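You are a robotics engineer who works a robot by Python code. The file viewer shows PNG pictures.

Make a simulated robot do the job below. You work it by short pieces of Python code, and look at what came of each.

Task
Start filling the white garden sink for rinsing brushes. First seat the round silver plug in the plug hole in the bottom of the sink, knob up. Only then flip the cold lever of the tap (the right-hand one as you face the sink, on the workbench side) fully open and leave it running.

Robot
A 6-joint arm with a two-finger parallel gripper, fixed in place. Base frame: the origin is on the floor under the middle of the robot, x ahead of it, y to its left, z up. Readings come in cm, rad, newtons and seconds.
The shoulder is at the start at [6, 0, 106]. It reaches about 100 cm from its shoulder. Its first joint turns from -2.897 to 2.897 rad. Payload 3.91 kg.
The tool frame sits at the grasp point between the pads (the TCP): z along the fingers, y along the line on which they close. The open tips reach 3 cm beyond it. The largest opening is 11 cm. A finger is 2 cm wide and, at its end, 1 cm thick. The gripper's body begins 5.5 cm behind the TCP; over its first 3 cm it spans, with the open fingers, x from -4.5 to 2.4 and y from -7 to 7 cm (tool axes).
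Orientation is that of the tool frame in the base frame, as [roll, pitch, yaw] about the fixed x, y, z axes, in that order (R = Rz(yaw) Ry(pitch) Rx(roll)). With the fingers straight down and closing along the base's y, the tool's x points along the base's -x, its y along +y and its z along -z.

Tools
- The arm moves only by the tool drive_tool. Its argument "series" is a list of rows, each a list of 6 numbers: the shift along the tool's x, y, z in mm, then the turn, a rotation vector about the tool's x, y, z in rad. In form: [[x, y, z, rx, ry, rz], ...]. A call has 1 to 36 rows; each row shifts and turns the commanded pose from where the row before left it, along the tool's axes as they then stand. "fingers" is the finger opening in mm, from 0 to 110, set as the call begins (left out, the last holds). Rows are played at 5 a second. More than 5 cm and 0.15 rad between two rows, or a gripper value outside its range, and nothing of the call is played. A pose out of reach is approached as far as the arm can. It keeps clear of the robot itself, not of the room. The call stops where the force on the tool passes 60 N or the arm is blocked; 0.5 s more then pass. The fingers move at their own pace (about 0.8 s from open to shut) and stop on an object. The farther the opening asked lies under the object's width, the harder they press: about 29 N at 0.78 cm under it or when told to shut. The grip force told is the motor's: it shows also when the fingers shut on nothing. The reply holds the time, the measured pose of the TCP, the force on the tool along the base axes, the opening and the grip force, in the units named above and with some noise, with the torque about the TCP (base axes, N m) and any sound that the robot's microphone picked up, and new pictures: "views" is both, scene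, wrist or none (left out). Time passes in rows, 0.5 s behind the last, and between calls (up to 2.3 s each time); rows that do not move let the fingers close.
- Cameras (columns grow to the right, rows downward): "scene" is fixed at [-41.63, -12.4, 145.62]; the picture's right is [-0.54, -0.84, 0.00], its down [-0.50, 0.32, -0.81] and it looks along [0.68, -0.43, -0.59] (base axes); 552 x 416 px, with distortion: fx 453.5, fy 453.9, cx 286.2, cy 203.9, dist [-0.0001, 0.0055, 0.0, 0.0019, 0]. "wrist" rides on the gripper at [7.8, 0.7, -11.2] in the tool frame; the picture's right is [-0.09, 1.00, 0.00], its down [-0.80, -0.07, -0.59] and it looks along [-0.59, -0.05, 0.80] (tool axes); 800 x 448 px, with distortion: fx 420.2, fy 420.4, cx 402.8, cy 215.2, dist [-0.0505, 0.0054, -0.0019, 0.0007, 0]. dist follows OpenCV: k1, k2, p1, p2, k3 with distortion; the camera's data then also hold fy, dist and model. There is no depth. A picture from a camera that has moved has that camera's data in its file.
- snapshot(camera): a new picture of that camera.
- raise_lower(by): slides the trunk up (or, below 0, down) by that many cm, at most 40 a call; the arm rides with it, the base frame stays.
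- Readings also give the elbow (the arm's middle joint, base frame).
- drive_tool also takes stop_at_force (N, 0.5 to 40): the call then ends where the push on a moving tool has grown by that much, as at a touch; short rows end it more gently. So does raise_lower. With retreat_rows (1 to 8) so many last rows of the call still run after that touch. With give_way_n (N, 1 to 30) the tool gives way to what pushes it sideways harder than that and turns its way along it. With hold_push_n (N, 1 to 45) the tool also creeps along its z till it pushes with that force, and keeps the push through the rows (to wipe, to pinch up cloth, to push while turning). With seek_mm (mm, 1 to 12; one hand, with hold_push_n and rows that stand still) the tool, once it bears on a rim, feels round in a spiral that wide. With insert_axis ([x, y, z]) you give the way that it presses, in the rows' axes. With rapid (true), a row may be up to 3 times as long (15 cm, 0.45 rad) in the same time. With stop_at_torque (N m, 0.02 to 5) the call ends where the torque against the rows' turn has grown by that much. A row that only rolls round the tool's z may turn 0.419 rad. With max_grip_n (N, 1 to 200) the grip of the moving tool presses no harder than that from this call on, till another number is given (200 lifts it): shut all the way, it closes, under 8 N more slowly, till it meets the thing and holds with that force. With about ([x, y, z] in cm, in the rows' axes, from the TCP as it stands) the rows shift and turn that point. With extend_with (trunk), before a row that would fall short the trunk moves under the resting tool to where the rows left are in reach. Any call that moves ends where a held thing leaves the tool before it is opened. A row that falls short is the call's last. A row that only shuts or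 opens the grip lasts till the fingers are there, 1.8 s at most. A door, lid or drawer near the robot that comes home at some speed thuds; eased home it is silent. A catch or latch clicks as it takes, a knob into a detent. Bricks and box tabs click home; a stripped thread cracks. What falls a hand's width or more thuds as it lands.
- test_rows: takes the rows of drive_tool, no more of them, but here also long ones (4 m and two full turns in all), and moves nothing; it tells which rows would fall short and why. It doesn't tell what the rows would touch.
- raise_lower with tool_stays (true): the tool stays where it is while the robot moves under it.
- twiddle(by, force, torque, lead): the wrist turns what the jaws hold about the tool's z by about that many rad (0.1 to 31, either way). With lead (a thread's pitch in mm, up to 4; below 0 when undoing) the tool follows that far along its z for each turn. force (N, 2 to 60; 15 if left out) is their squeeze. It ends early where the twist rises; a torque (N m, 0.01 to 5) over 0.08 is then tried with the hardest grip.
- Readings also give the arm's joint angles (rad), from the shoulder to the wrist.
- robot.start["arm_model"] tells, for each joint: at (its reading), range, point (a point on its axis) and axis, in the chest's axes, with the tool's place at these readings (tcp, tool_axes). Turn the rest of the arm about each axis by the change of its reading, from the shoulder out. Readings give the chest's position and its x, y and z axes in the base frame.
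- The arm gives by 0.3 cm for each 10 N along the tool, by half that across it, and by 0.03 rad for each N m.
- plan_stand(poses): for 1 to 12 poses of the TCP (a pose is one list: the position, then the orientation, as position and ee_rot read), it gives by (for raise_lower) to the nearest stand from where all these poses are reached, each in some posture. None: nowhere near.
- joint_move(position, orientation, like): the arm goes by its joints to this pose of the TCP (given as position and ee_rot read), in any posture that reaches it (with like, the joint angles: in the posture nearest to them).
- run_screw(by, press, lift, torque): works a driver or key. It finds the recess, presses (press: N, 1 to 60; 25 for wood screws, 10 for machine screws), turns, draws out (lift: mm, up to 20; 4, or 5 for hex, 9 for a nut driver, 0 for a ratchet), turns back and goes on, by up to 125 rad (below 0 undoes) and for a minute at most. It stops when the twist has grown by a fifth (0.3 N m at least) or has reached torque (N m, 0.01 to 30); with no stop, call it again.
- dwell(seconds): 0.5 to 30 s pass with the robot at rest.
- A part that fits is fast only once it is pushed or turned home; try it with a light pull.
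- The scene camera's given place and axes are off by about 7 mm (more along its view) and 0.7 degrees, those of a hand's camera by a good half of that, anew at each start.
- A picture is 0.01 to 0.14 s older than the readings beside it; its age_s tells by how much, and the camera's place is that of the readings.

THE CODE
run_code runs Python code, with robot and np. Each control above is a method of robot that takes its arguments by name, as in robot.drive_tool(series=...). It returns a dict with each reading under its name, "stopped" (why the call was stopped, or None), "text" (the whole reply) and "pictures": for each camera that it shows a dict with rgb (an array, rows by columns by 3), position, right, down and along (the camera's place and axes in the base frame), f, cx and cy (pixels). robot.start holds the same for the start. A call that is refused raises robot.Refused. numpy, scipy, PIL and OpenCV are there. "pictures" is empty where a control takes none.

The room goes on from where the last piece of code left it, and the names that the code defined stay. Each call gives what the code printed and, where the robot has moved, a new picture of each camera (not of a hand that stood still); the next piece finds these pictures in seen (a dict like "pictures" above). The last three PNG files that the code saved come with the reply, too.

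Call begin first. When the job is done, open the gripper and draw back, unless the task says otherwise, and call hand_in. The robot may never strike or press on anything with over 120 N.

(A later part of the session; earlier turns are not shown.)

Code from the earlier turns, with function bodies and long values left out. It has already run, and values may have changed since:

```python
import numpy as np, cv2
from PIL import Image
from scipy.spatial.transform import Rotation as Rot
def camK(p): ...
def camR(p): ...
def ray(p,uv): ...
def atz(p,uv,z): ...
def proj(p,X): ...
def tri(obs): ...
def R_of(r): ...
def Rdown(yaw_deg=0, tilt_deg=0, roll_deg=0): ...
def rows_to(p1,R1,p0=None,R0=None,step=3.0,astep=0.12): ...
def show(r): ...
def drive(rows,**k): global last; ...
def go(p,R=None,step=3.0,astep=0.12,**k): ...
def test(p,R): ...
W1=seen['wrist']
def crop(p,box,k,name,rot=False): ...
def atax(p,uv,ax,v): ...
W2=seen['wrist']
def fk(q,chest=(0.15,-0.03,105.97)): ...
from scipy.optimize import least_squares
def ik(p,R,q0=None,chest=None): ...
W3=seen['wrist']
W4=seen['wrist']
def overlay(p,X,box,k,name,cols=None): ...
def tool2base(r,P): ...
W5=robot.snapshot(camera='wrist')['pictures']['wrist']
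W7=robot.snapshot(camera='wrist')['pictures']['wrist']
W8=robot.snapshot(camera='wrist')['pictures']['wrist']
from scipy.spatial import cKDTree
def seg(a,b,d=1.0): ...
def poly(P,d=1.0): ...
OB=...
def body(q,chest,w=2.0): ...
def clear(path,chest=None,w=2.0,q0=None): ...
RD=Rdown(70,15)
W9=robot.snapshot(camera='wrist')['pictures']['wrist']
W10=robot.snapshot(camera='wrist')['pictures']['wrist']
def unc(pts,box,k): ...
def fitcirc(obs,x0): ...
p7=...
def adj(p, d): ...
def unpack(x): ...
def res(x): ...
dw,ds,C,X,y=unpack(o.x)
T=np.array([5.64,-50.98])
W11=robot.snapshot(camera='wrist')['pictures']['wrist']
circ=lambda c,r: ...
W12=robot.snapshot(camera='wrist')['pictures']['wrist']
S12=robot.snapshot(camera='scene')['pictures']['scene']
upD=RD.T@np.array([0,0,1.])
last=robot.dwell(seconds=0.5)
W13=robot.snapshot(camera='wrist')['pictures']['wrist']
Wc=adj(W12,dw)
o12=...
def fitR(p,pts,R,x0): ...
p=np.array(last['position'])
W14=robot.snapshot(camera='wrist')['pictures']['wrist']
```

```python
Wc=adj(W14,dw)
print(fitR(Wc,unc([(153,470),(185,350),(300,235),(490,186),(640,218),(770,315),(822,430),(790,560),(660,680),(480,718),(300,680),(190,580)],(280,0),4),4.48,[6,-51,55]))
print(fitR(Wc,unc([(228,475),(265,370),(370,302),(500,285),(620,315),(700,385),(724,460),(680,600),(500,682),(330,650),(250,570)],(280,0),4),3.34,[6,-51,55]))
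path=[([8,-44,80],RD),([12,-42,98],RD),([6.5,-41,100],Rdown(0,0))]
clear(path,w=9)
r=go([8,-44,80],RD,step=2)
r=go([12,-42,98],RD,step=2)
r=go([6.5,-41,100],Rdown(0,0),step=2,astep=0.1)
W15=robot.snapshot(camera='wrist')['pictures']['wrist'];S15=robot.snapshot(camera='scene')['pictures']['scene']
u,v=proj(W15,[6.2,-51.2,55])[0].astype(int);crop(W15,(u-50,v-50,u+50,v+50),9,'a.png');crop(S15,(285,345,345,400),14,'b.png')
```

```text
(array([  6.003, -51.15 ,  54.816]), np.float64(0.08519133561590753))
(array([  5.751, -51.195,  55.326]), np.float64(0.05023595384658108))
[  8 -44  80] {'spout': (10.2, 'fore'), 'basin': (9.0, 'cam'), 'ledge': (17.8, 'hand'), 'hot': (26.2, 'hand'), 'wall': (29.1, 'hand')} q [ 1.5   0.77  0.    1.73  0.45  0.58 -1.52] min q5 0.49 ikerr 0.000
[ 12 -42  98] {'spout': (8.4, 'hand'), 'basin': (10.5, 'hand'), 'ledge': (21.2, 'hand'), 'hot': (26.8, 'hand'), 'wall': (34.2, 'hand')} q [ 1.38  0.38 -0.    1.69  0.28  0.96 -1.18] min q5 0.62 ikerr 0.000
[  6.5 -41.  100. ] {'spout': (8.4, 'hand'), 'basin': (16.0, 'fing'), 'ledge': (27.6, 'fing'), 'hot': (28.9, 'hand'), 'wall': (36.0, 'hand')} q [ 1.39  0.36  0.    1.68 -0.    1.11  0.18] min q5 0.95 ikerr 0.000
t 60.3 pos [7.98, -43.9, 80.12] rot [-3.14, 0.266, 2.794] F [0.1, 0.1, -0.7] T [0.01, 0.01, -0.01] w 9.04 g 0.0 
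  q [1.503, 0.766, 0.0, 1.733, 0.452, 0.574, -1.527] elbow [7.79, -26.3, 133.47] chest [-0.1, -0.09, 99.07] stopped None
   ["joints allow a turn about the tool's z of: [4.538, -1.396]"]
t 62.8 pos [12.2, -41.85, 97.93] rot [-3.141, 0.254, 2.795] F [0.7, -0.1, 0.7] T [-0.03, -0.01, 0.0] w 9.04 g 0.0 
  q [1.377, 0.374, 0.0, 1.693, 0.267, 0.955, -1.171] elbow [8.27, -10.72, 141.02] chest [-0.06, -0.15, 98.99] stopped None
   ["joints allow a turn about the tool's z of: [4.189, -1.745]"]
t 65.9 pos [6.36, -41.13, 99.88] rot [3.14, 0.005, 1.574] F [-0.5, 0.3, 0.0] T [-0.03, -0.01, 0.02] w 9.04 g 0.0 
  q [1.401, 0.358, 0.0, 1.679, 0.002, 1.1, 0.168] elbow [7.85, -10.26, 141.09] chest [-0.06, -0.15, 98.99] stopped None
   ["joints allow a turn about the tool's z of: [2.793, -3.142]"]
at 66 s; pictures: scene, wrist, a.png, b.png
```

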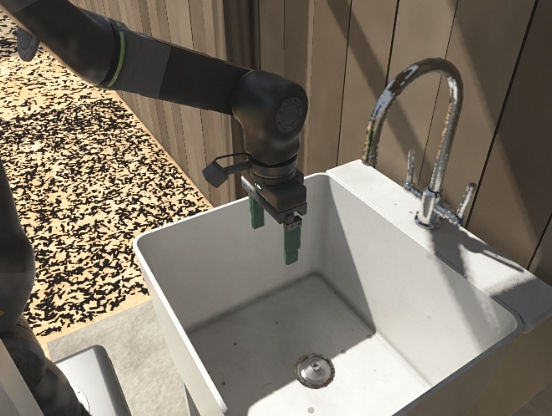

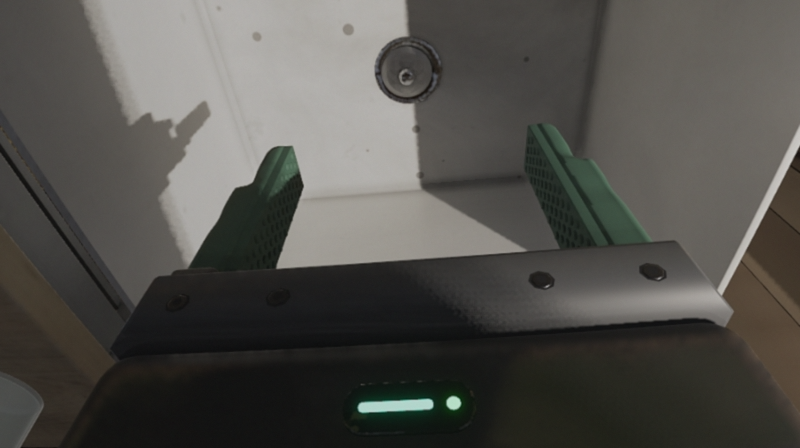

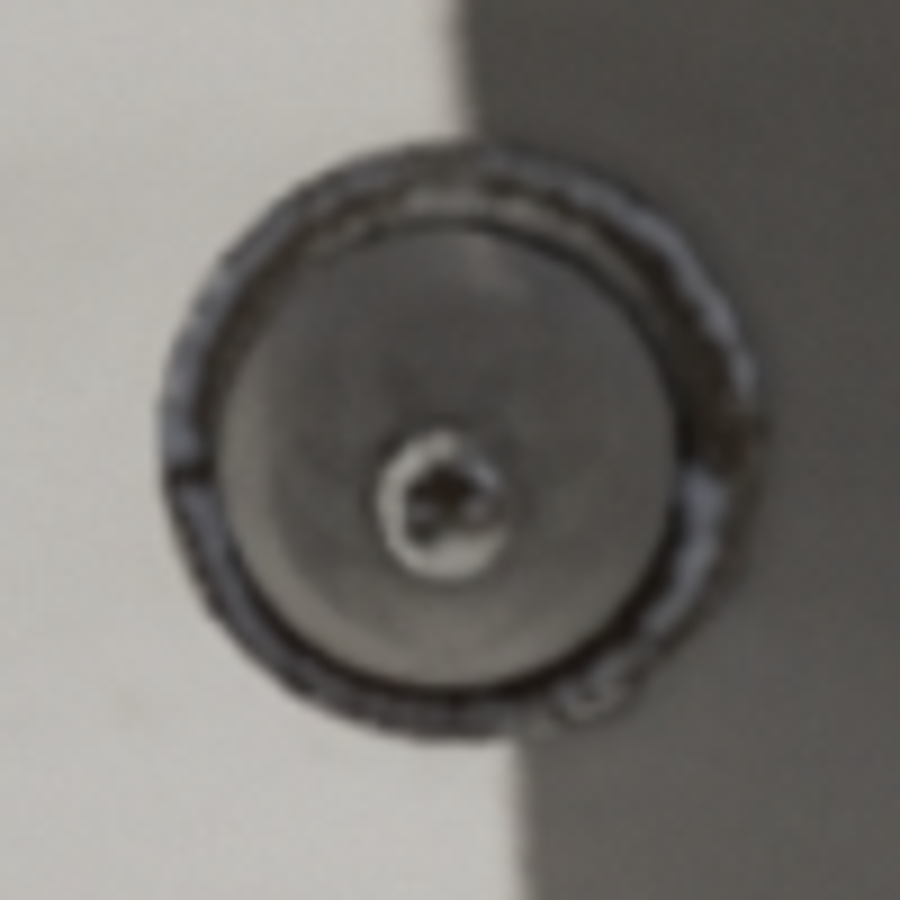

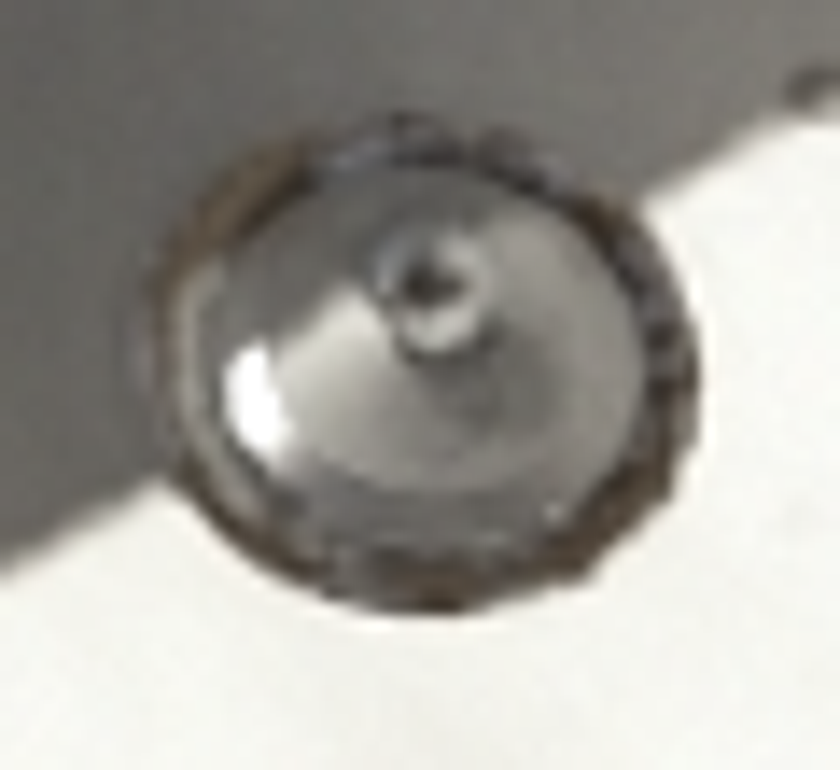

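```python
A=lambda p:adj(p,dw)
print('ledge speck',tri([(A(W4),(170,71.5)),(A(W5),(70,37.5)),(A(W8),(44,18)),(A(W1),(371,191)),(A(W2),(353,106))]))
print('ledge speck2',tri([(A(W4),(111,79)),(A(W1),(346,196.5)),(A(W2),(323,112))]))
print('floor speck',tri([(A(W14),(150,106)),(A(W12),(68,104)),(A(W11),(95,73)),(A(W9),(109.5,108.5)),(A(W3),(334,162.5))]))
print('floor speck2',tri([(A(W14),(762,108)),(A(W9),(617.5,112)),(A(W10),(665,149.5))]))
u,v=proj(W15,[6.2,-51.2,55])[0].astype(int)
pl15=unc([(218,460),(290,295),(450,228),(610,292),(680,455),(610,615),(450,685),(285,620)],(u-50,v-50),9)
ou15=unc([(160,440),(250,225),(465,138),(680,220),(770,440),(680,655),(465,745),(245,655)],(u-50,v-50),9)
print(fitR(A(W15),pl15,3.34,[6,-51,55]),fitR(A(W15),ou15,4.48,[6,-51,55]))
print('knob',tri([(A(W14),(400.2,147.5)),(A(W15),unc([(447,505)],(u-50,v-50),9)[0]),(adj(S15,ds),unc([(433,290)],(285,345),14)[0])]))
Sx=adj(S15,ds)
for n,uv in [('coldhub',(458.5,221)),('coldtop',(472,184.5)),('hottop',(411.5,150.5))]: print(n,atax(Sx,uv,1,-79.3))
```

```text
ledge speck (array([ 14.174, -77.556,  85.355]), [0.1, 0.09, 0.03, 0.21, 0.13])
ledge speck2 (array([ 10.004, -78.482,  85.203]), [0.05, 0.21, 0.2])
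floor speck (array([ -0.897, -62.406,  54.866]), [0.1, 0.07, 0.16, 0.11, 0.13])
floor speck2 (array([ 14.148, -32.546,  54.703]), [0.07, 0.04, 0.07])
(array([  5.844, -50.812,  56.301]), np.float64(0.034377678249039256)) (array([  6.086, -50.874,  55.725]), np.float64(0.03086100238606093))
knob (array([  5.795, -51.151,  57.031]), [0.02, 0.02, 0.03])
coldhub [ -0.432 -79.3    89.927]
coldtop [ -0.98  -79.3    98.813]
hottop [ 14.24  -79.3    98.637]
at 66 s; pictures: none, as the robot has not moved
```

```python
def Rl(yaw,tilt,roll): return Rdown(yaw,tilt)@Rot.from_euler('z',roll,degrees=True).as_matrix()
hub=np.array([-0.6,-79.3,89.9])
def evalpose(R,chest,q0):
    best={};q=q0;m5=9;worst=0;qs=[]
    for th in (0,30,60,90):
        t=np.radians(th);u=np.array([0,np.sin(t),np.cos(t)]);n=np.array([0,np.cos(t),-np.sin(t)])
        c=hub+[-0.3,0,0]+7*u-2.4*n; p=c-1.2*R[:,2]
        q,P,cost=ik(p,R,q,chest);worst=max(worst,cost);m5=min(m5,abs(q[5]));qs.append(q)
        for nme,(X,rad) in body(q,chest,0).items():
            if nme=='fing': continue
            for o,(T_,ro) in OB.items():
                d=T_.query(X)[0].min()-rad-ro
                if d<best.get(o,(99,))[0]: best[o]=(round(float(d),1),nme)
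            d=X[:,1].min()+86.3-rad
            if d<best.get('wall',(99,))[0]: best['wall']=(round(float(d),1),nme)
    return best,m5,worst,qs
q0=np.array(last['joint angles'])
for yaw in (35,45,55):
  for tilt in (45,60):
    for roll in (-90,-45,0,45,90):
        R=Rl(yaw,tilt,roll);b,m5,w,qs=evalpose(R,np.array([0,-0.3,104]),q0)
        print(yaw,tilt,roll,R[:,2].round(2),'spout',b['spout'],'wall',b['wall'],'ledge',b['ledge'][0],'m5 %.2f err %.2f'%(m5,w),qs[0].round(2))
```

```text
35 45 -90 [ 0.41 -0.58 -0.71] spout (1.6, 'hand') wall (2.5, 'hand') ledge 9.8 m5 0.73 err 0.00 [ 1.72  1.12  0.    0.62  0.67  0.9  -2.63]
35 45 -45 [ 0.41 -0.58 -0.71] spout (3.9, 'fore') wall (2.0, 'hand') ledge 11.3 m5 0.73 err 0.00 [ 1.72  1.12 -0.    0.62  0.67  0.9  -1.84]
35 45 0 [ 0.41 -0.58 -0.71] spout (2.0, 'hand') wall (1.3, 'hand') ledge 10.2 m5 0.73 err 0.00 [ 1.72  1.12 -0.    0.62  0.67  0.9  -1.06]
35 45 45 [ 0.41 -0.58 -0.71] spout (2.1, 'hand') wall (4.5, 'hand') ledge 9.3 m5 0.73 err 0.00 [ 1.72  1.12  0.    0.62  0.67  0.9  -0.27]
35 45 90 [ 0.41 -0.58 -0.71] spout (1.2, 'cam') wall (1.3, 'hand') ledge 9.0 m5 0.73 err 0.00 [ 1.72  1.12 -0.    0.62  0.67  0.9   0.51]
35 60 -90 [ 0.5  -0.71 -0.5 ] spout (3.4, 'hand') wall (4.6, 'hand') ledge 8.0 m5 0.74 err 0.00 [ 1.85  1.15  0.    0.99 -1.76 -0.75 -0.3 ]
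35 60 -45 [ 0.5  -0.71 -0.5 ] spout (5.9, 'hand') wall (3.6, 'hand') ledge 8.9 m5 0.74 err 0.00 [ 1.85  1.15 -0.    0.99 -1.76 -0.75  0.49]
35 60 0 [ 0.5  -0.71 -0.5 ] spout (3.9, 'hand') wall (2.9, 'hand') ledge 8.5 m5 0.76 err 0.00 [ 1.79  1.11 -0.    0.72  1.09  0.8  -1.43]
35 60 45 [ 0.5  -0.71 -0.5 ] spout (3.9, 'hand') wall (5.1, 'hand') ledge 7.4 m5 0.76 err 0.00 [ 1.79  1.11 -0.    0.72  1.09  0.8  -0.64]
35 60 90 [ 0.5  -0.71 -0.5 ] spout (2.3, 'cam') wall (3.4, 'hand') ledge 7.0 m5 0.76 err 0.00 [1.79 1.11 0.   0.72 1.09 0.8  0.14]
45 45 -90 [ 0.5  -0.5  -0.71] spout (2.0, 'hand') wall (2.1, 'cam') ledge 8.8 m5 0.90 err 0.00 [ 1.75  1.18  0.    0.5   0.72  1.08 -2.76]
45 45 -45 [ 0.5  -0.5  -0.71] spout (5.0, 'fore') wall (0.9, 'hand') ledge 10.4 m5 0.90 err 0.00 [ 1.75  1.18  0.    0.5   0.72  1.08 -1.97]
45 45 0 [ 0.5  -0.5  -0.71] spout (3.2, 'hand') wall (0.1, 'hand') ledge 10.0 m5 0.90 err 0.00 [ 1.75  1.18 -0.    0.5   0.72  1.08 -1.19]
45 45 45 [ 0.5  -0.5  -0.71] spout (2.8, 'hand') wall (2.7, 'hand') ledge 8.4 m5 0.90 err 0.00 [ 1.75  1.18  0.    0.5   0.72  1.08 -0.4 ]
45 45 90 [ 0.5  -0.5  -0.71] spout (3.1, 'cam') wall (0.7, 'hand') ledge 7.9 m5 0.90 err 0.00 [ 1.75  1.18 -0.    0.5   0.72  1.08  0.38]
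45 60 -90 [ 0.61 -0.61 -0.5 ] spout (4.2, 'hand') wall (3.5, 'cam') ledge 6.8 m5 0.90 err 0.00 [ 1.89  1.22 -0.    0.84 -1.9  -0.95 -0.25]
45 60 -45 [ 0.61 -0.61 -0.5 ] spout (6.8, 'hand') wall (2.2, 'hand') ledge 7.6 m5 0.90 err 0.00 [ 1.89  1.22  0.    0.84 -1.9  -0.95  0.53]
45 60 0 [ 0.61 -0.61 -0.5 ] spout (5.2, 'hand') wall (1.5, 'hand') ledge 8.1 m5 0.94 err 0.00 [ 1.81  1.18 -0.    0.59  1.07  1.01 -1.47]
45 60 45 [ 0.61 -0.61 -0.5 ] spout (4.9, 'hand') wall (3.2, 'hand') ledge 6.3 m5 0.94 err 0.00 [ 1.81  1.18  0.    0.59  1.07  1.01 -0.68]
45 60 90 [ 0.61 -0.61 -0.5 ] spout (4.7, 'cam') wall (2.6, 'hand') ledge 5.7 m5 0.94 err 0.00 [ 1.81  1.18 -0.    0.59  1.07  1.01  0.1 ]
55 45 -90 [ 0.58 -0.41 -0.71] spout (2.6, 'hand') wall (-0.1, 'cam') ledge 7.8 m5 1.07 err 0.00 [ 1.77  1.25  0.    0.34  0.74  1.27 -2.85]
55 45 -45 [ 0.58 -0.41 -0.71] spout (5.4, 'fore') wall (-0.2, 'hand') ledge 9.4 m5 1.07 err 0.00 [ 1.77  1.25  0.    0.34  0.74  1.27 -2.07]
55 45 0 [ 0.58 -0.41 -0.71] spout (4.4, 'hand') wall (-1.0, 'hand') ledge 10.1 m5 1.07 err 0.00 [ 1.77  1.25  0.    0.34  0.74  1.27 -1.28]
55 45 45 [ 0.58 -0.41 -0.71] spout (3.6, 'hand') wall (0.9, 'hand') ledge 7.5 m5 1.07 err 0.00 [ 1.77  1.25 -0.    0.34  0.74  1.27 -0.5 ]
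55 45 90 [ 0.58 -0.41 -0.71] spout (3.9, 'hand') wall (0.3, 'hand') ledge 7.0 m5 1.07 err 0.00 [1.77 1.25 0.   0.34 0.74 1.27 0.29]
55 60 -90 [ 0.71 -0.5  -0.5 ] spout (5.1, 'hand') wall (1.0, 'cam') ledge 5.6 m5 1.07 err 0.00 [ 1.91  1.31  0.    0.64 -2.   -1.16 -0.21]
55 60 -45 [ 0.71 -0.5  -0.5 ] spout (7.5, 'hand') wall (0.9, 'hand') ledge 6.1 m5 1.07 err 0.00 [ 1.91  1.31  0.    0.64 -2.   -1.16  0.57]
55 60 0 [ 0.71 -0.5  -0.5 ] spout (6.4, 'hand') wall (0.2, 'hand') ledge 7.8 m5 1.12 err 0.00 [ 1.83  1.26 -0.    0.42  1.05  1.22 -1.49]
55 60 45 [ 0.71 -0.5  -0.5 ] spout (5.7, 'hand') wall (1.3, 'hand') ledge 5.2 m5 1.12 err 0.00 [ 1.83  1.26 -0.    0.42  1.05  1.22 -0.7 ]
55 60 90 [ 0.71 -0.5  -0.5 ] spout (5.9, 'hand') wall (1.8, 'hand') ledge 4.6 m5 1.12 err 0.00 [ 1.83  1.26 -0.    0.42  1.05  1.22  0.09]
at 66 s; pictures: none, as the robot has not moved
```

```python
print('bench',tri([(A(W1),(136,230)),(A(W2),(89,152))]),tri([(A(W1),(130,248)),(A(W2),(86,174))]))
for yaw,tilt,roll in [(38,62,45),(42,65,45),(42,65,30),(40,70,45),(42,65,60)]:
    R=Rl(yaw,tilt,roll);b,m5,w,qs=evalpose(R,np.array([0,-0.3,104]),np.array([1.79,1.11,0,0.72,1.09,0.8,-0.64]))
    print(yaw,tilt,roll,R[:,2].round(2),b,'m5 %.2f'%m5,qs[0].round(2))
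RL=Rl(42,63,45);print(RL)
path=[([0,-48,103],Rl(35,25,20)),([-5,-60,101],RL),([-7.5,-72,101],RL)]
clear(path,w=0,chest=[0,-0.2,104]);
```

```text
bench (array([-28.295, -83.255,  84.958]), [0.05, 0.05]) (array([-28.317, -83.634,  88.501]), [0.0, 0.0])
38 62 45 [ 0.54 -0.7  -0.47] {'spout': (4.5, 'hand'), 'basin': (6.2, 'hand'), 'ledge': (6.9, 'hand'), 'hot': (12.8, 'hand'), 'wall': (4.5, 'hand')} m5 0.83 [ 1.81  1.13 -0.    0.69  1.14  0.86 -0.71]
42 65 45 [ 0.61 -0.67 -0.42] {'spout': (5.3, 'hand'), 'basin': (5.3, 'hand'), 'ledge': (6.0, 'hand'), 'hot': (13.6, 'hand'), 'wall': (3.8, 'hand')} m5 0.92 [ 1.83  1.16  0.    0.65  1.21  0.95 -0.78]
42 65 30 [ 0.61 -0.67 -0.42] {'spout': (4.8, 'hand'), 'basin': (5.1, 'hand'), 'ledge': (5.7, 'hand'), 'hot': (13.7, 'hand'), 'wall': (2.9, 'hand')} m5 0.92 [ 1.83  1.16  0.    0.65  1.21  0.95 -1.04]
40 70 45 [ 0.6  -0.72 -0.34] {'spout': (5.7, 'hand'), 'basin': (4.9, 'hand'), 'ledge': (5.6, 'hand'), 'hot': (13.6, 'hand'), 'wall': (4.2, 'hand')} m5 0.92 [ 1.84  1.17 -0.    0.7   1.35  0.92 -0.89]
42 65 60 [ 0.61 -0.67 -0.42] {'spout': (5.2, 'hand'), 'basin': (5.3, 'hand'), 'ledge': (5.9, 'hand'), 'hot': (14.0, 'hand'), 'wall': (5.0, 'hand')} m5 0.92 [ 1.83  1.16 -0.    0.65  1.21  0.95 -0.52]
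[[ 0.311  0.74   0.596]
 [ 0.712  0.235 -0.662]
 [-0.63   0.63  -0.454]]
[  0 -48 103] {'spout': (9.6, 'hand'), 'basin': (20.6, 'fing'), 'ledge': (27.9, 'fing'), 'hot': (31.6, 'fing'), 'wall': (33.7, 'hand')} q [ 1.69  0.43  0.    1.63  0.41  0.79 -0.63] min q5 0.79 ikerr 0.000
[ -5 -60 101] {'spout': (6.7, 'hand'), 'basin': (14.3, 'hand'), 'ledge': (17.6, 'fing'), 'hot': (23.4, 'fing'), 'wall': (23.7, 'fing')} q [ 2.    0.77  0.    1.33  1.32  1.01 -1.14] min q5 0.80 ikerr 0.000
[ -7.5 -72.  101. ] {'spout': (7.9, 'hand'), 'basin': (12.3, 'hand'), 'ledge': (12.8, 'hand'), 'hot': (19.1, 'fing'), 'wall': (11.7, 'fing')} q [ 1.95  0.98 -0.    0.91  1.2   1.03 -0.89] min q5 1.01 ikerr 0.000
at 66 s; pictures: none, as the robot has not moved
```

```python
RL=Rl(42,63,50)
last=robot.raise_lower(by=5,tool_stays=True);show(last)
r=go([0,-48,103],Rl(35,25,20),step=2,astep=0.1,fingers=0)
r=go([-5,-60,101],RL,step=2,astep=0.08)
WL1=robot.snapshot(camera='wrist')['pictures']['wrist'];Image.fromarray(WL1['rgb']).save('a.png')
```

```text
t 67.3 pos [6.45, -41.01, 99.93] rot [3.14, 0.005, 1.574] F [1.0, 0.8, 0.4] T [0.05, 0.01, -0.03] w 9.04 g 0.1 
  q [1.4, 0.433, 0.0, 1.74, 0.002, 0.962, 0.168] elbow [8.35, -13.2, 144.97] chest [-0.06, -0.21, 103.94] stopped None
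t 69.0 pos [0.01, -48.06, 102.98] rot [2.985, 0.404, 1.797] F [0.0, -0.1, -0.2] T [-0.03, 0.01, -0.01] w 0.01 g 22.5 
  q [1.689, 0.431, 0.0, 1.621, 0.4, 0.796, -0.614] elbow [4.58, -13.09, 145.14] chest [-0.09, -0.22, 103.94] stopped None
   ["joints allow a turn about the tool's z of: [3.491, -2.269]"]
t 71.5 pos [-5.11, -60.06, 101.01] rot [2.157, 0.608, 1.095] F [0.9, 0.9, 0.8] T [-0.01, 0.01, 0.02] w 0.01 g 22.7 
  q [2.004, 0.766, 0.0, 1.328, 1.312, 1.011, -1.049] elbow [-5.33, -23.79, 138.33] chest [-0.08, -0.21, 103.75] stopped None
   ["joints allow a turn about the tool's z of: [4.014, -1.92]"]
at 72 s; pictures: scene, wrist, a.png
```

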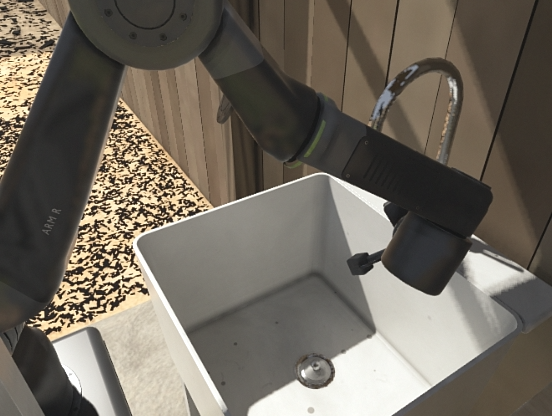

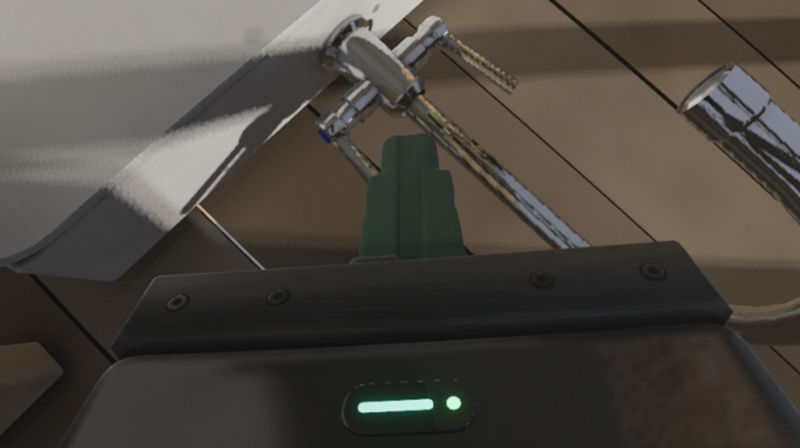

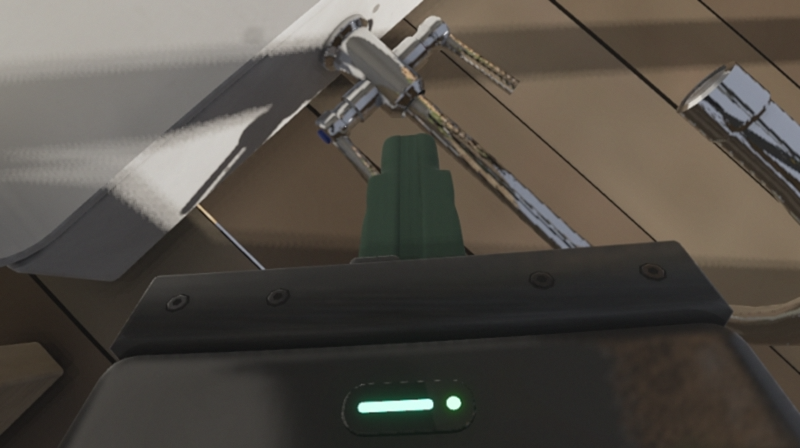

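```python
r=go([-7.5,-72,103],RL,step=1.5,stop_at_force=8)
WL2=robot.snapshot(camera='wrist')['pictures']['wrist'];Image.fromarray(WL2['rgb']).save('a.png')
r=go([-8,-77,103],RL,step=1.5,stop_at_force=8)
WL3=robot.snapshot(camera='wrist')['pictures']['wrist']
```

```text
t 77.0 pos [-7.53, -71.93, 103.1] rot [2.157, 0.608, 1.095] F [0.1, 0.6, -0.2] T [0.01, 0.02, -0.03] w 0.01 g 23.3 
  q [1.946, 0.942, 0.0, 0.908, 1.183, 1.038, -0.757] elbow [-5.7, -29.66, 133.03] chest [-0.09, -0.26, 103.75] stopped None
   ["joints allow a turn about the tool's z of: [3.665, -2.094]"]
t 79.5 pos [-8.13, -76.96, 102.93] rot [2.158, 0.613, 1.097] F [0.2, -0.1, 0.6] T [-0.01, -0.02, 0.02] w 0.01 g 22.8 
  q [1.922, 1.047, 0.0, 0.703, 1.131, 1.054, -0.648] elbow [-5.82, -32.58, 129.31] chest [-0.12, -0.26, 103.85] stopped None
   ["joints allow a turn about the tool's z of: [3.665, -2.269]"]
at 79 s; pictures: scene, wrist, a.png
```

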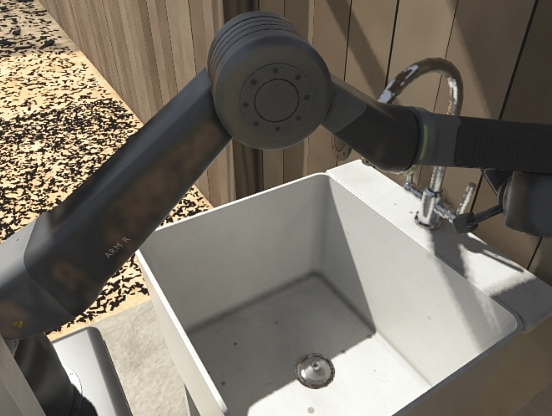

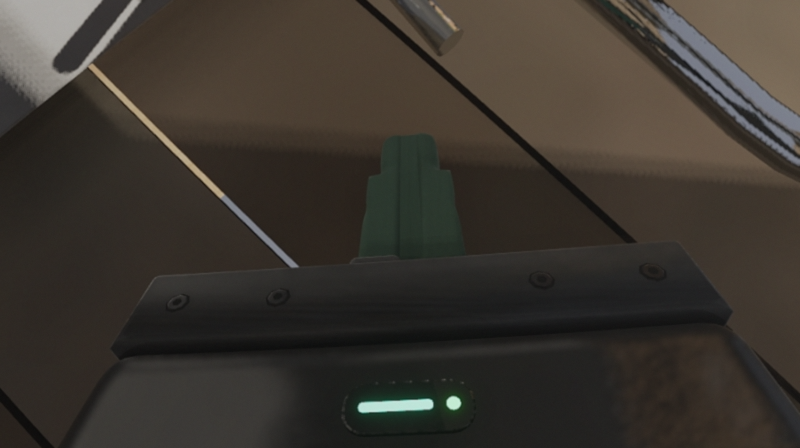

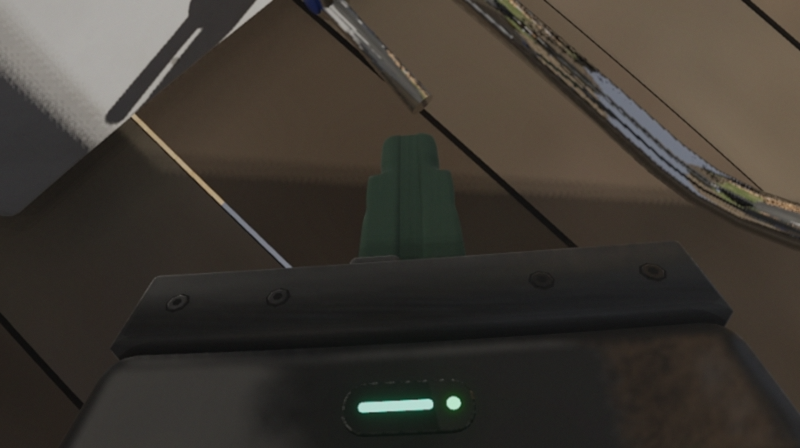

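```python
Sx=adj(S15,ds)
tip,e=tri([(A(WL2),(423,102)),(A(WL3),(450,42)),(Sx,(472,184.5))]);print('tip',tip,e)
cap,e=tri([(A(WL1),(325,135)),(A(WL2),(312,4)),(Sx,(460.5,221))]);print('cap',cap,e)
print('root',tri([(A(WL1),(339,139)),(A(WL2),(336,8)),(Sx,(459.5,215))]))
print('wallpt',tri([(A(WL1),(225,231)),(A(WL2),(220,201)),(A(WL3),(222,196))]))
for y_ in (-85,-86,-87,-88): print(y_,[round(float(atax(A(p),uv,1,y_)[0]),2) for p,uv in [(WL1,(230,236)),(WL2,(220,201)),(WL3,(222,196)),(W2,(192,180))]],[round(float(atax(A(p),uv,1,y_)[0]),2) for p,uv in [(WL2,(500,181)),(WL3,(540,163))]],atax(Sx,(503,110),1,y_)[0])
crop(WL2,(290,0,450,130),6,'a.png');crop(WL1,(300,0,540,190),5,'b.png')
```

```text
tip [ -1.529 -78.374  99.494] [0.08, 0.07, 0.04]
cap [ -0.978 -78.99   90.756] [0.26, 0.2, 0.26]
root (array([ -0.388, -78.898,  91.888]), [0.17, 0.18, 0.28])
wallpt (array([ -15.793, -141.169,   70.878]), [1.84, 0.46, 1.78])
-85 [-12.13, -12.53, -12.53, -11.73] [1.22, 0.87] 0.846699431469311
-86 [-12.22, -12.58, -12.57, -12.35] [1.68, 1.45] 1.4288755933947286
-87 [-12.31, -12.64, -12.61, -12.98] [2.14, 2.03] 2.0110517553201532
-88 [-12.4, -12.69, -12.65, -13.61] [2.61, 2.61] 2.593227917245578
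at 79 s; pictures: a.png, b.png
```

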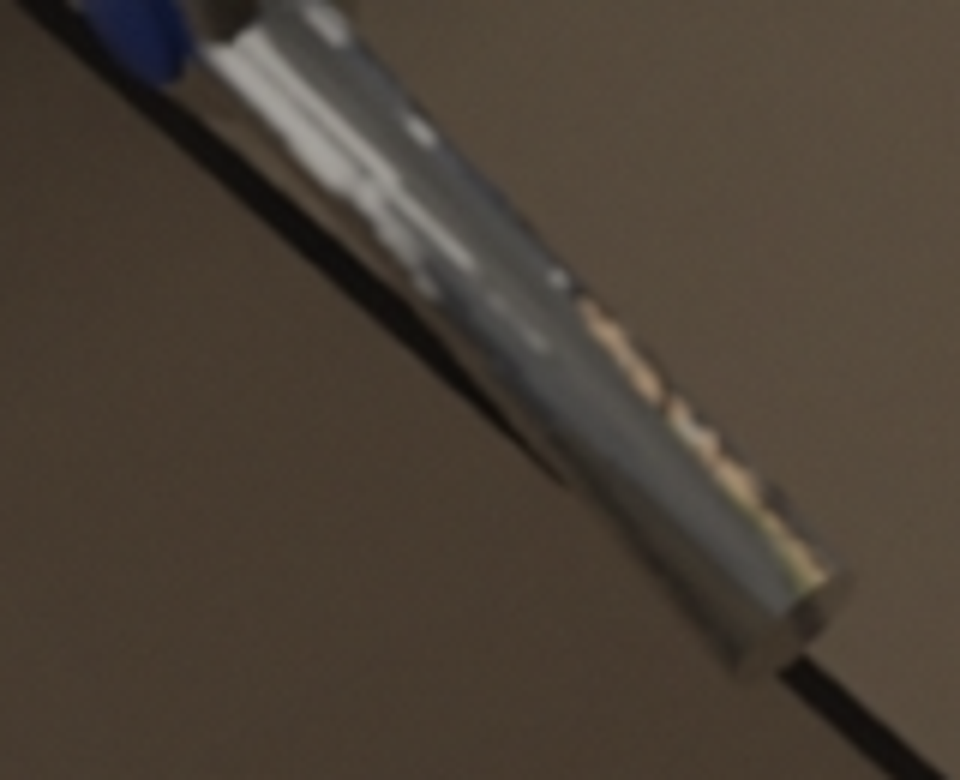

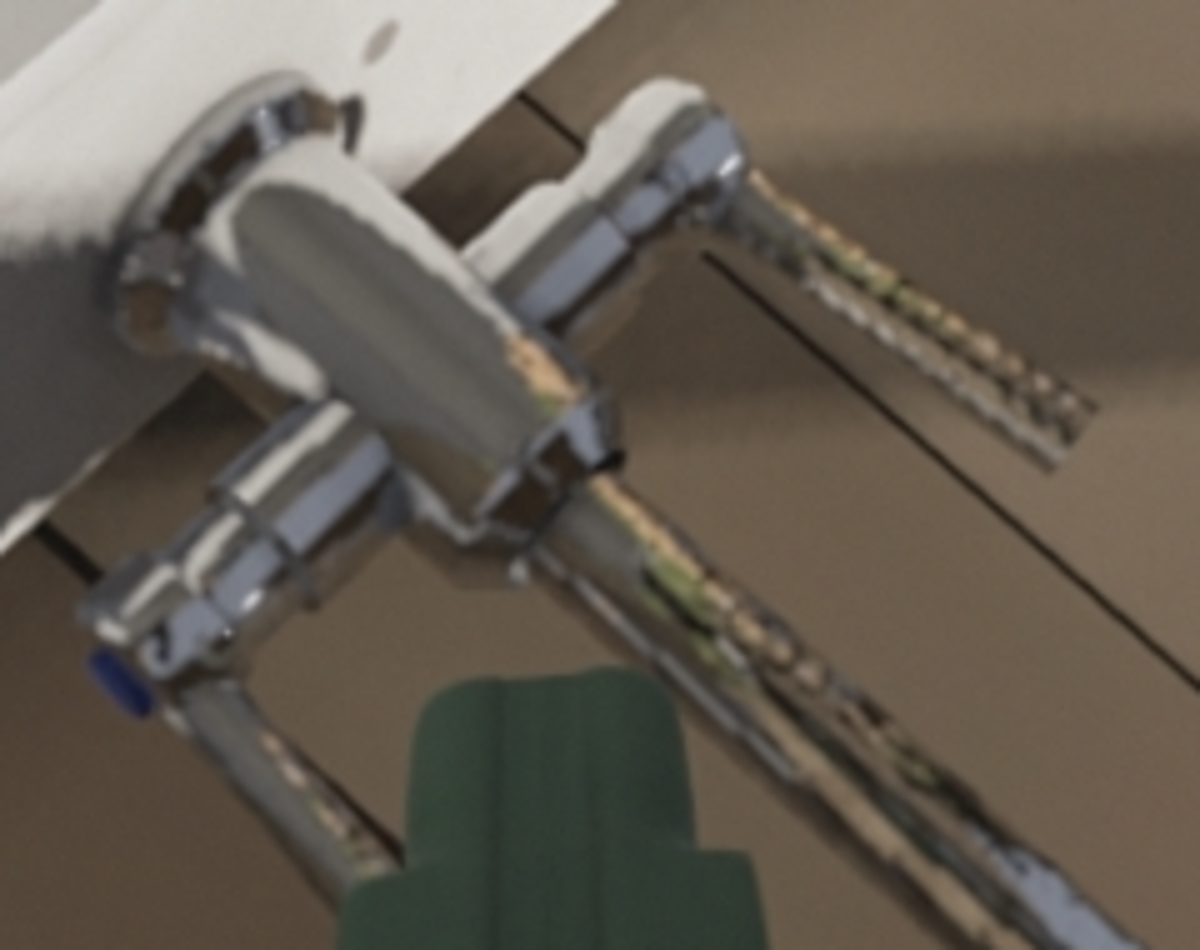

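```python
print('hot tip',tri([(A(W4),(72,265)),(A(W2),(352.5,207)),(A(WL1),(515,87)),(Sx,(411.5,150.5))]))
print('hot cap',tri([(A(W4),(134,141)),(A(W2),(351,147.5)),(A(W1),(365.3,222)),(A(W5),(3,141))]))
print('cold root',tri([(A(WL1),(339.5,138.5)),(A(WL2),(334,6)),(A(W1),(275.5,231.5))]))
print('riser collar',tri([(A(WL1),(411,98)),(A(W1),(315.5,241)),(A(W2),(293,171)),(Sx,(434.5,191))]))
for y_ in (-78.4,-78.8,-79.2,-79.5): print(y_,atax(A(WL2),(422,104),1,y_),atax(A(WL3),(450,42),1,y_),atax(Sx,(472,184.5),1,y_))
```

```text
hot tip (array([ 13.703, -78.541,  99.212]), [0.13, 0.19, 0.21, 0.1])
hot cap (array([ 13.457, -78.715,  90.661]), [0.11, 0.11, 0.26, 0.03])
cold root (array([ -0.3  , -78.501,  91.792]), [0.25, 0.38, 0.57])
riser collar (array([  6.136, -78.289,  93.675]), [0.26, 0.15, 0.09, 0.27])
-78.4 [ -1.555 -78.4    99.518] [ -1.591 -78.4    99.53 ] [ -1.525 -78.4    99.44 ]
-78.8 [ -1.363 -78.8    99.426] [ -1.322 -78.8    99.411] [ -1.283 -78.8    99.161]
-79.2 [ -1.172 -79.2    99.334] [ -1.053 -79.2    99.292] [ -1.041 -79.2    98.882]
-79.5 [ -1.028 -79.5    99.265] [ -0.852 -79.5    99.203] [ -0.859 -79.5    98.673]
at 79 s; pictures: none, as the robot has not moved
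```

```python
HY,HZ=-78.7,90.6
def lever(th,r):
    t=np.radians(th);r=np.atleast_1d(r).astype(float);return np.c_[-0.25-0.137*r,HY+r*np.sin(t),HZ+r*np.cos(t)]
def sdbox(P,lo,hi):
    c=(np.array(lo)+hi)/2;h=(np.array(hi)-lo)/2;q=np.abs(P-c)-h
    return np.linalg.norm(np.maximum(q,0),axis=1)+np.minimum(q.max(1),0)
rr=np.linspace(0,8.6,87)
def gap(p,R,th,info=False):
    P=(lever(th,rr)-p)@R
    d=np.minimum(sdbox(P,[-0.7,-0.8,0.5],[0.7,0.8,2.8]),sdbox(P,[-0.9,-1.35,-5],[0.9,1.35,0.3]))-0.2-0.62
    i=d.argmin();return (d[i],rr[i],P[i]) if info else d[i]
def Rth(th): return Rl(42+13*np.clip((th-5)/35,0,1),63,50)
def pushpose(th,r0=6.9,zc=1.3):
    R=Rth(th);d=R[:,2];l=lever(th,1)[0]-lever(th,0)[0];t=np.radians(th);n=np.array([0,np.cos(t),-np.sin(t)])
    m=np.cross(d,l);m/=np.linalg.norm(m);m*=-np.sign(m@n)
    base=lever(th,r0)[0]-zc*d
    for k in np.arange(4,0,-0.02):
        if gap(base+k*m,R,th)<=0: break
    return base+k*m,R,m
def pushed(p,R):
    for th in np.arange(130,-30,-0.5):
        if gap(p,R,th)<=0: return th
for th in (0,10,20,30,45,60,75,90,100):
    p,R,m=pushpose(th);print(th,p.round(2),'m',m.round(2),[np.round(v,1) for v in gap(p,R,th,True)],'sens',[pushed(p+[dx,0,0],R) for dx in (-0.6,0.6)])
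p0,R0_,m0=pushpose(0)
pre=p0+np.array([-0.3,-0.7,0])
path=[(pre+[-3.5,1.5,4],RL),(pre+[-3.5,1.0,0.5],RL),(pre,RL)]+[pushpose(t)[:2] for t in (0,20,45,70,90,100)]
OB['cold']=(cKDTree(lever(0,rr)),0.65)
clear(path,w=0);del OB['cold']
for p,R in path[:3]: print(gap(p,R,0))
```

```text
0 [ -3.52 -79.09  97.88] m [-0.77 -0.62 -0.11] [np.float64(-0.0), np.float64(7.7), array([0.9, 1.9, 0.9])] sens [np.float64(-8.5), np.float64(10.0)]
10 [ -3.58 -78.22  98.04] m [-0.71 -0.7   0.02] [np.float64(-0.0), np.float64(7.9), array([1.3, 2. , 0.7])] sens [np.float64(0.0), np.float64(15.5)]
20 [ -3.34 -77.31  98.12] m [-0.58 -0.79  0.2 ] [np.float64(-0.0), np.float64(8.2), array([1.6, 1.8, 0.4])] sens [np.float64(11.5), np.float64(22.5)]
30 [ -2.87 -76.15  97.98] m [-0.39 -0.82  0.41] [np.float64(-0.0), np.float64(8.6), array([ 1.7,  1.5, -0. ])] sens [np.float64(27.0), np.float64(31.0)]
45 [ -2.25 -74.34  97.23] m [-0.06 -0.71  0.7 ] [np.float64(-0.0), np.float64(5.9), array([ 1.5, -1. ,  2.1])] sens [np.float64(44.5), np.float64(46.0)]
60 [ -1.76 -72.91  96.22] m [ 0.21 -0.46  0.86] [np.float64(-0.0), np.float64(6.5), array([ 1.4, -1.3,  1.6])] sens [np.float64(61.0), np.float64(61.0)]
75 [ -1.29 -71.72  94.75] m [ 0.43 -0.18  0.89] [np.float64(-0.0), np.float64(7.6), array([ 1.5, -1.4,  0.8])] sens [np.float64(76.0), np.float64(76.0)]
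90 [ -0.91 -70.97  92.98] m [0.57 0.08 0.82] [np.float64(-0.0), np.float64(7.9), array([ 1.4, -1.8,  0.7])] sens [np.float64(89.5), np.float64(88.5)]
100 [ -0.84 -70.78  91.57] m [0.62 0.22 0.75] [np.float64(-0.0), np.float64(8.0), array([ 1.2, -2. ,  0.7])] sens [np.float64(99.5), np.float64(98.0)]
[ -7.3 -78.3 101.9] {'spout': (9.6, 'fing'), 'basin': (12.4, 'hand'), 'ledge': (12.6, 'hand'), 'hot': (18.1, 'fing'), 'cold': (3.1, 'fing'), 'wall': (5.5, 'fing')} q [ 1.91  1.09 -0.    0.66  1.13  1.04 -0.63] min q5 1.04 ikerr 0.000
[ -7.3 -78.8  98.4] {'spout': (9.6, 'fing'), 'basin': (9.0, 'hand'), 'ledge': (9.1, 'hand'), 'hot': (17.9, 'fing'), 'cold': (2.7, 'fing'), 'wall': (5.0, 'fing')} q [ 1.9   1.14 -0.    0.65  1.15  1.02 -0.68] min q5 1.02 ikerr 0.000
[ -3.8 -79.8  97.9] {'spout': (6.3, 'fing'), 'basin': (8.8, 'hand'), 'ledge': (8.6, 'hand'), 'hot': (14.4, 'fing'), 'cold': (0.5, 'fing'), 'wall': (4.0, 'fing')} q [ 1.85  1.14 -0.    0.66  1.16  0.97 -0.67] min q5 0.97 ikerr 0.000
[ -3.5 -79.1  97.9] {'spout': (5.9, 'fing'), 'basin': (8.6, 'hand'), 'ledge': (8.6, 'hand'), 'hot': (14.1, 'fing'), 'cold': (-0.2, 'fing'), 'wall': (4.1, 'fing')} q [ 1.85  1.13 -0.    0.7   1.17  0.97 -0.69] min q5 0.97 ikerr 0.000
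[ -3.3 -77.3  98.1] {'spout': (5.6, 'fing'), 'basin': (8.6, 'hand'), 'ledge': (8.6, 'hand'), 'hot': (13.8, 'fing'), 'cold': (-1.3, 'fing'), 'wall': (4.9, 'fing')} q [ 1.87  1.12  0.    0.71  1.17  1.07 -0.74] min q5 0.98 ikerr 0.000
[ -2.2 -74.3  97.2] {'spout': (5.3, 'fing'), 'basin': (7.7, 'hand'), 'ledge': (8.0, 'hand'), 'hot': (13.1, 'fing'), 'cold': (-1.0, 'fing'), 'wall': (6.9, 'fing')} q [ 1.88  1.11 -0.    0.75  1.17  1.18 -0.84] min q5 1.08 ikerr 0.000
[ -1.5 -72.1  95.2] {'spout': (5.5, 'fing'), 'basin': (6.2, 'hand'), 'ledge': (6.7, 'hand'), 'hot': (13.0, 'fing'), 'cold': (1.7, 'fing'), 'wall': (8.7, 'hand')} q [ 1.88  1.09 -0.    0.86  1.21  1.15 -0.92] min q5 1.15 ikerr 0.000
[ -0.9 -71.   93. ] {'spout': (6.3, 'fing'), 'basin': (4.9, 'hand'), 'ledge': (5.6, 'hand'), 'hot': (12.9, 'fing'), 'cold': (3.8, 'fing'), 'wall': (10.9, 'hand')} q [ 1.88  1.1   0.    0.9   1.23  1.13 -0.99] min q5 1.13 ikerr 0.000
[ -0.8 -70.8  91.6] {'spout': (6.8, 'fing'), 'basin': (3.9, 'fing'), 'ledge': (4.3, 'fing'), 'hot': (12.8, 'fing'), 'cold': (4.8, 'fing'), 'wall': (11.8, 'hand')} q [ 1.88  1.12 -0.    0.91  1.24  1.12 -1.01] min q5 1.12 ikerr 0.000
2.9925845746238524
3.027996577835095
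0.30297719700898906
at 79 s; pictures: none, as the robot has not moved
```

```python
PP={}
for th in range(-5,111,5):
    PP[th]=pushpose(th,r0=5.7,zc=1.2)
    if th%15==0: p,R,m=PP[th];print(th,p.round(2),[np.round(v,1) for v in gap(p,R,th,True)],'sens',[pushed(p+[dx,0,0],R) for dx in (-0.6,0.6)])
p0=PP[0][0];pre=p0+np.array([-0.3,-1.1,0])
print([round(gap(pre+np.array([-3.5,0.8,0.3])*k,RL,0),2) for k in (1,.75,.5,.25,0)])
r=go(pre+[-3.5,0.8,0.3],RL,step=1.0,stop_at_force=5)
WL4=robot.snapshot(camera='wrist')['pictures']['wrist'];overlay(A(WL4),lever(0,np.arange(0,9.1,1.1)),(250,0,650,260),3,'a.png')
if not r['stopped']:
    r=go(pre,RL,step=0.5,stop_at_force=3)
    WL5=robot.snapshot(camera='wrist')['pictures']['wrist'];overlay(A(WL5),lever(0,np.arange(0,9.1,1.1)),(250,0,650,260),3,'b.png')
```

```text
0 [ -3.39 -79.23  96.62] [np.float64(-0.0), np.float64(6.4), array([1. , 2. , 0.8])] sens [np.float64(-12.5), np.float64(10.5)]
15 [ -3.27 -78.17  96.89] [np.float64(-0.0), np.float64(6.8), array([1.5, 1.9, 0.4])] sens [np.float64(3.0), np.float64(19.5)]
30 [ -2.64 -76.81  96.9 ] [np.float64(-0.0), np.float64(7.4), array([ 1.7,  1.5, -0.1])] sens [np.float64(27.0), np.float64(31.5)]
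45 [ -2.01 -75.24  96.34] [np.float64(-0.0), np.float64(4.7), array([ 1.5, -1. ,  2. ])] sens [np.float64(44.5), np.float64(46.0)]
60 [ -1.52 -74.    95.58] [np.float64(-0.0), np.float64(5.3), array([ 1.4, -1.3,  1.5])] sens [np.float64(61.5), np.float64(61.5)]
75 [ -1.   -72.96  94.5 ] [np.float64(-0.0), np.float64(6.3), array([ 1.5, -1.5,  0.8])] sens [np.float64(75.0), np.float64(75.5)]
90 [ -0.64 -72.21  92.98] [np.float64(-0.0), np.float64(6.6), array([ 1.4, -1.9,  0.7])] sens [np.float64(88.5), np.float64(87.5)]
105 [ -0.56 -71.99  91.17] [np.float64(-0.0), np.float64(6.8), array([ 1.1, -2. ,  0.7])] sens [np.float64(104.0), np.float64(102.0)]
[np.float64(3.4), np.float64(2.79), np.float64(2.04), np.float64(1.26), np.float64(0.62)]
t 82.7 pos [-6.86, -79.6, 96.81] rot [2.158, 0.612, 1.097] F [0.3, -0.4, 0.0] T [0.0, 0.03, 0.05] w 0.01 g 22.1 
  q [1.897, 1.169, 0.0, 0.63, 1.157, 1.012, -0.686] elbow [-6.15, -35.47, 125.47] chest [-0.12, -0.27, 103.85] stopped None
   ["joints allow a turn about the tool's z of: [3.665, -2.269]"]
t 84.5 pos [-3.69, -80.27, 96.85] rot [2.16, 0.614, 1.097] F [0.3, -0.1, -0.1] T [0.0, 0.0, 0.0] w 0.01 g 22.6 
  q [1.85, 1.162, 0.0, 0.648, 1.162, 0.967, -0.677] elbow [-4.41, -36.0, 125.5] chest [-0.1, -0.27, 103.85] stopped None
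   ["joints allow a turn about the tool's z of: [3.665, -2.269]"]
at 85 s; pictures: scene, wrist, a.png, b.png
```

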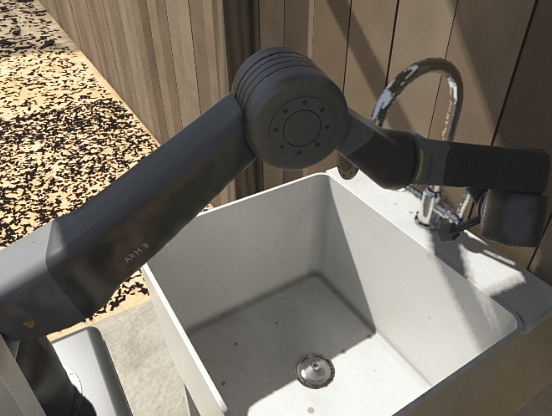

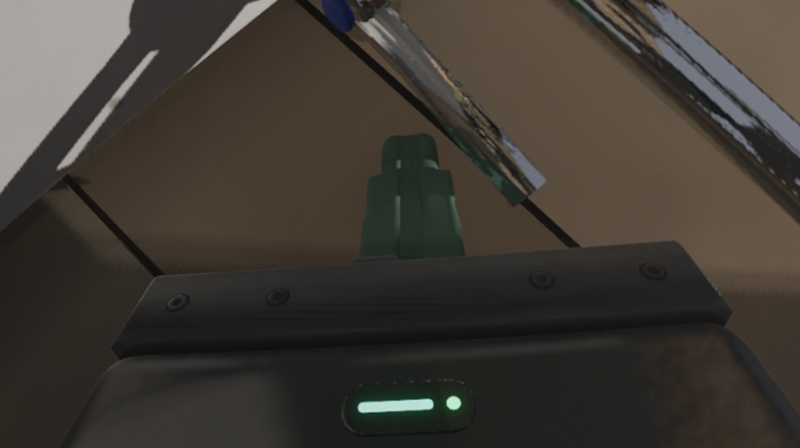

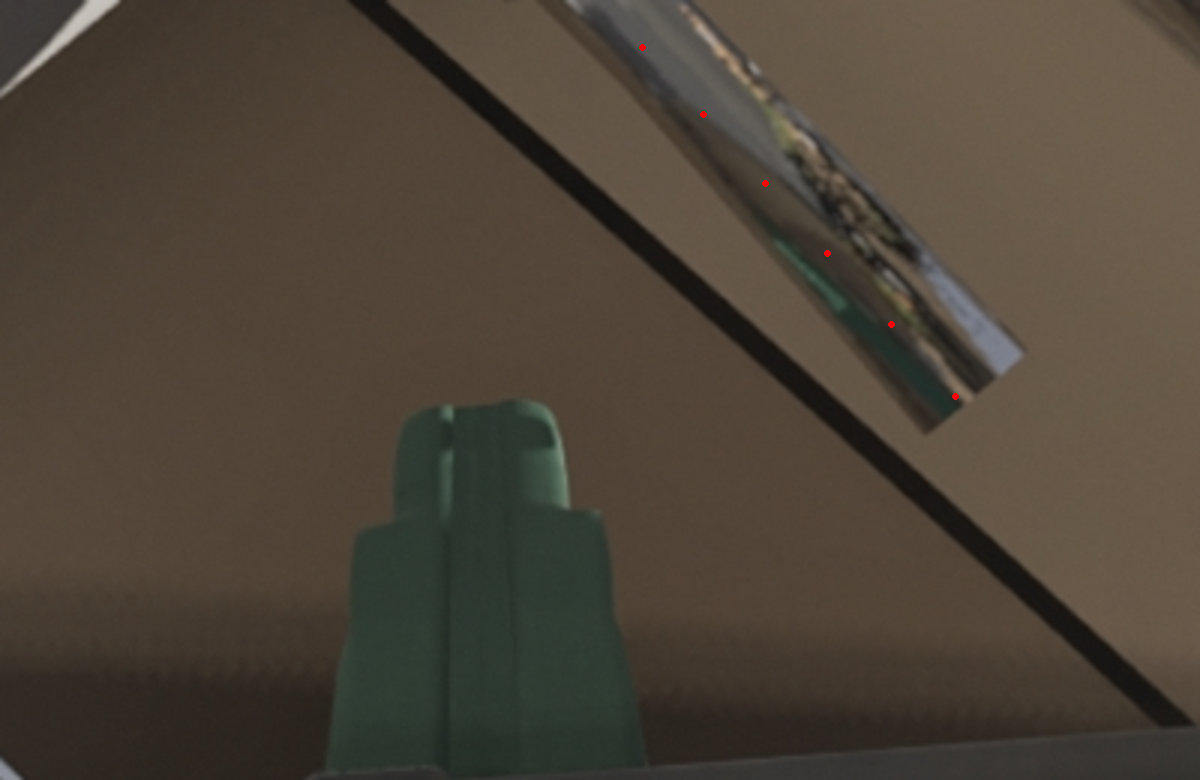

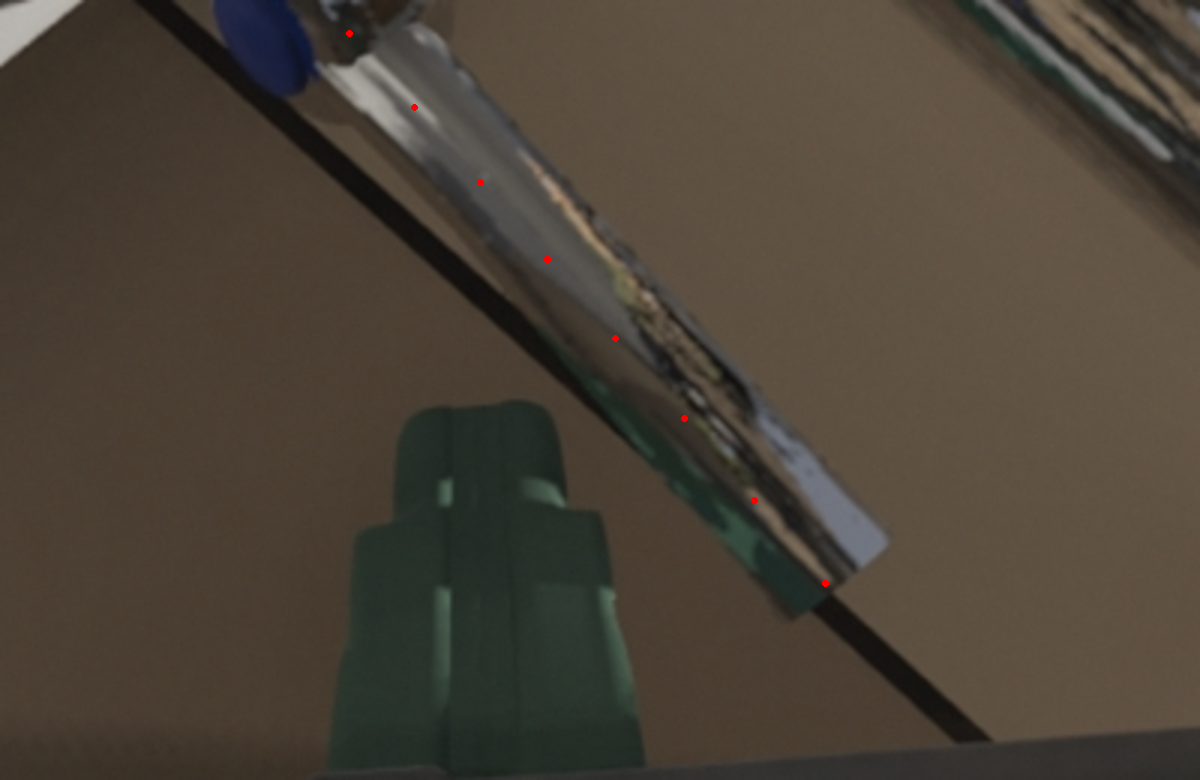

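```python
def arc(ths,**k):
    rows=[];p=np.array(last['position']);R=R_of(last)
    for th in ths:
        p1,R1,_=PP[th];rows+=rows_to(p1,R1,p,R,step=0.35,astep=0.03);p,R=p1,R1
    print(len(rows),'rows');return drive(rows,**k)
def look(th,name='a.png'):
    W=robot.snapshot(camera='wrist')['pictures']['wrist'];overlay(A(W),lever(th,np.arange(0,9.1,1.1)),(200,0,700,300),2,name);return W
r=arc([0,5,10,15,20,25],stop_at_force=10)
print('model angle',pushed(np.array(r['position']),R_of(r)))
WL6=look(25)
```

```text
14 rows
t 87.6 pos [-3.51, -78.08, 96.83] rot [2.16, 0.606, 1.18] F [-3.7, -1.0, -2.4] T [0.0, 0.08, 0.0] w 0.01 g 22.6 
  q [1.868, 1.143, 0.0, 0.686, 1.169, 1.049, -0.737] elbow [-4.59, -35.79, 126.36] chest [-0.15, -0.28, 103.85] stopped stopped in row 13: the force on the tool changed by as much as was asked; the commanded pose now lies on the row's line, as far along as the tool got
   ["joints allow a turn about the tool's z of: [3.665, -2.269]", "stopped in row 13: the force on the tool changed by as much as was asked; the commanded pose now lies on the row's line, as far along as the tool got"]
model angle 8.5
at 88 s; pictures: scene, wrist, a.png
```

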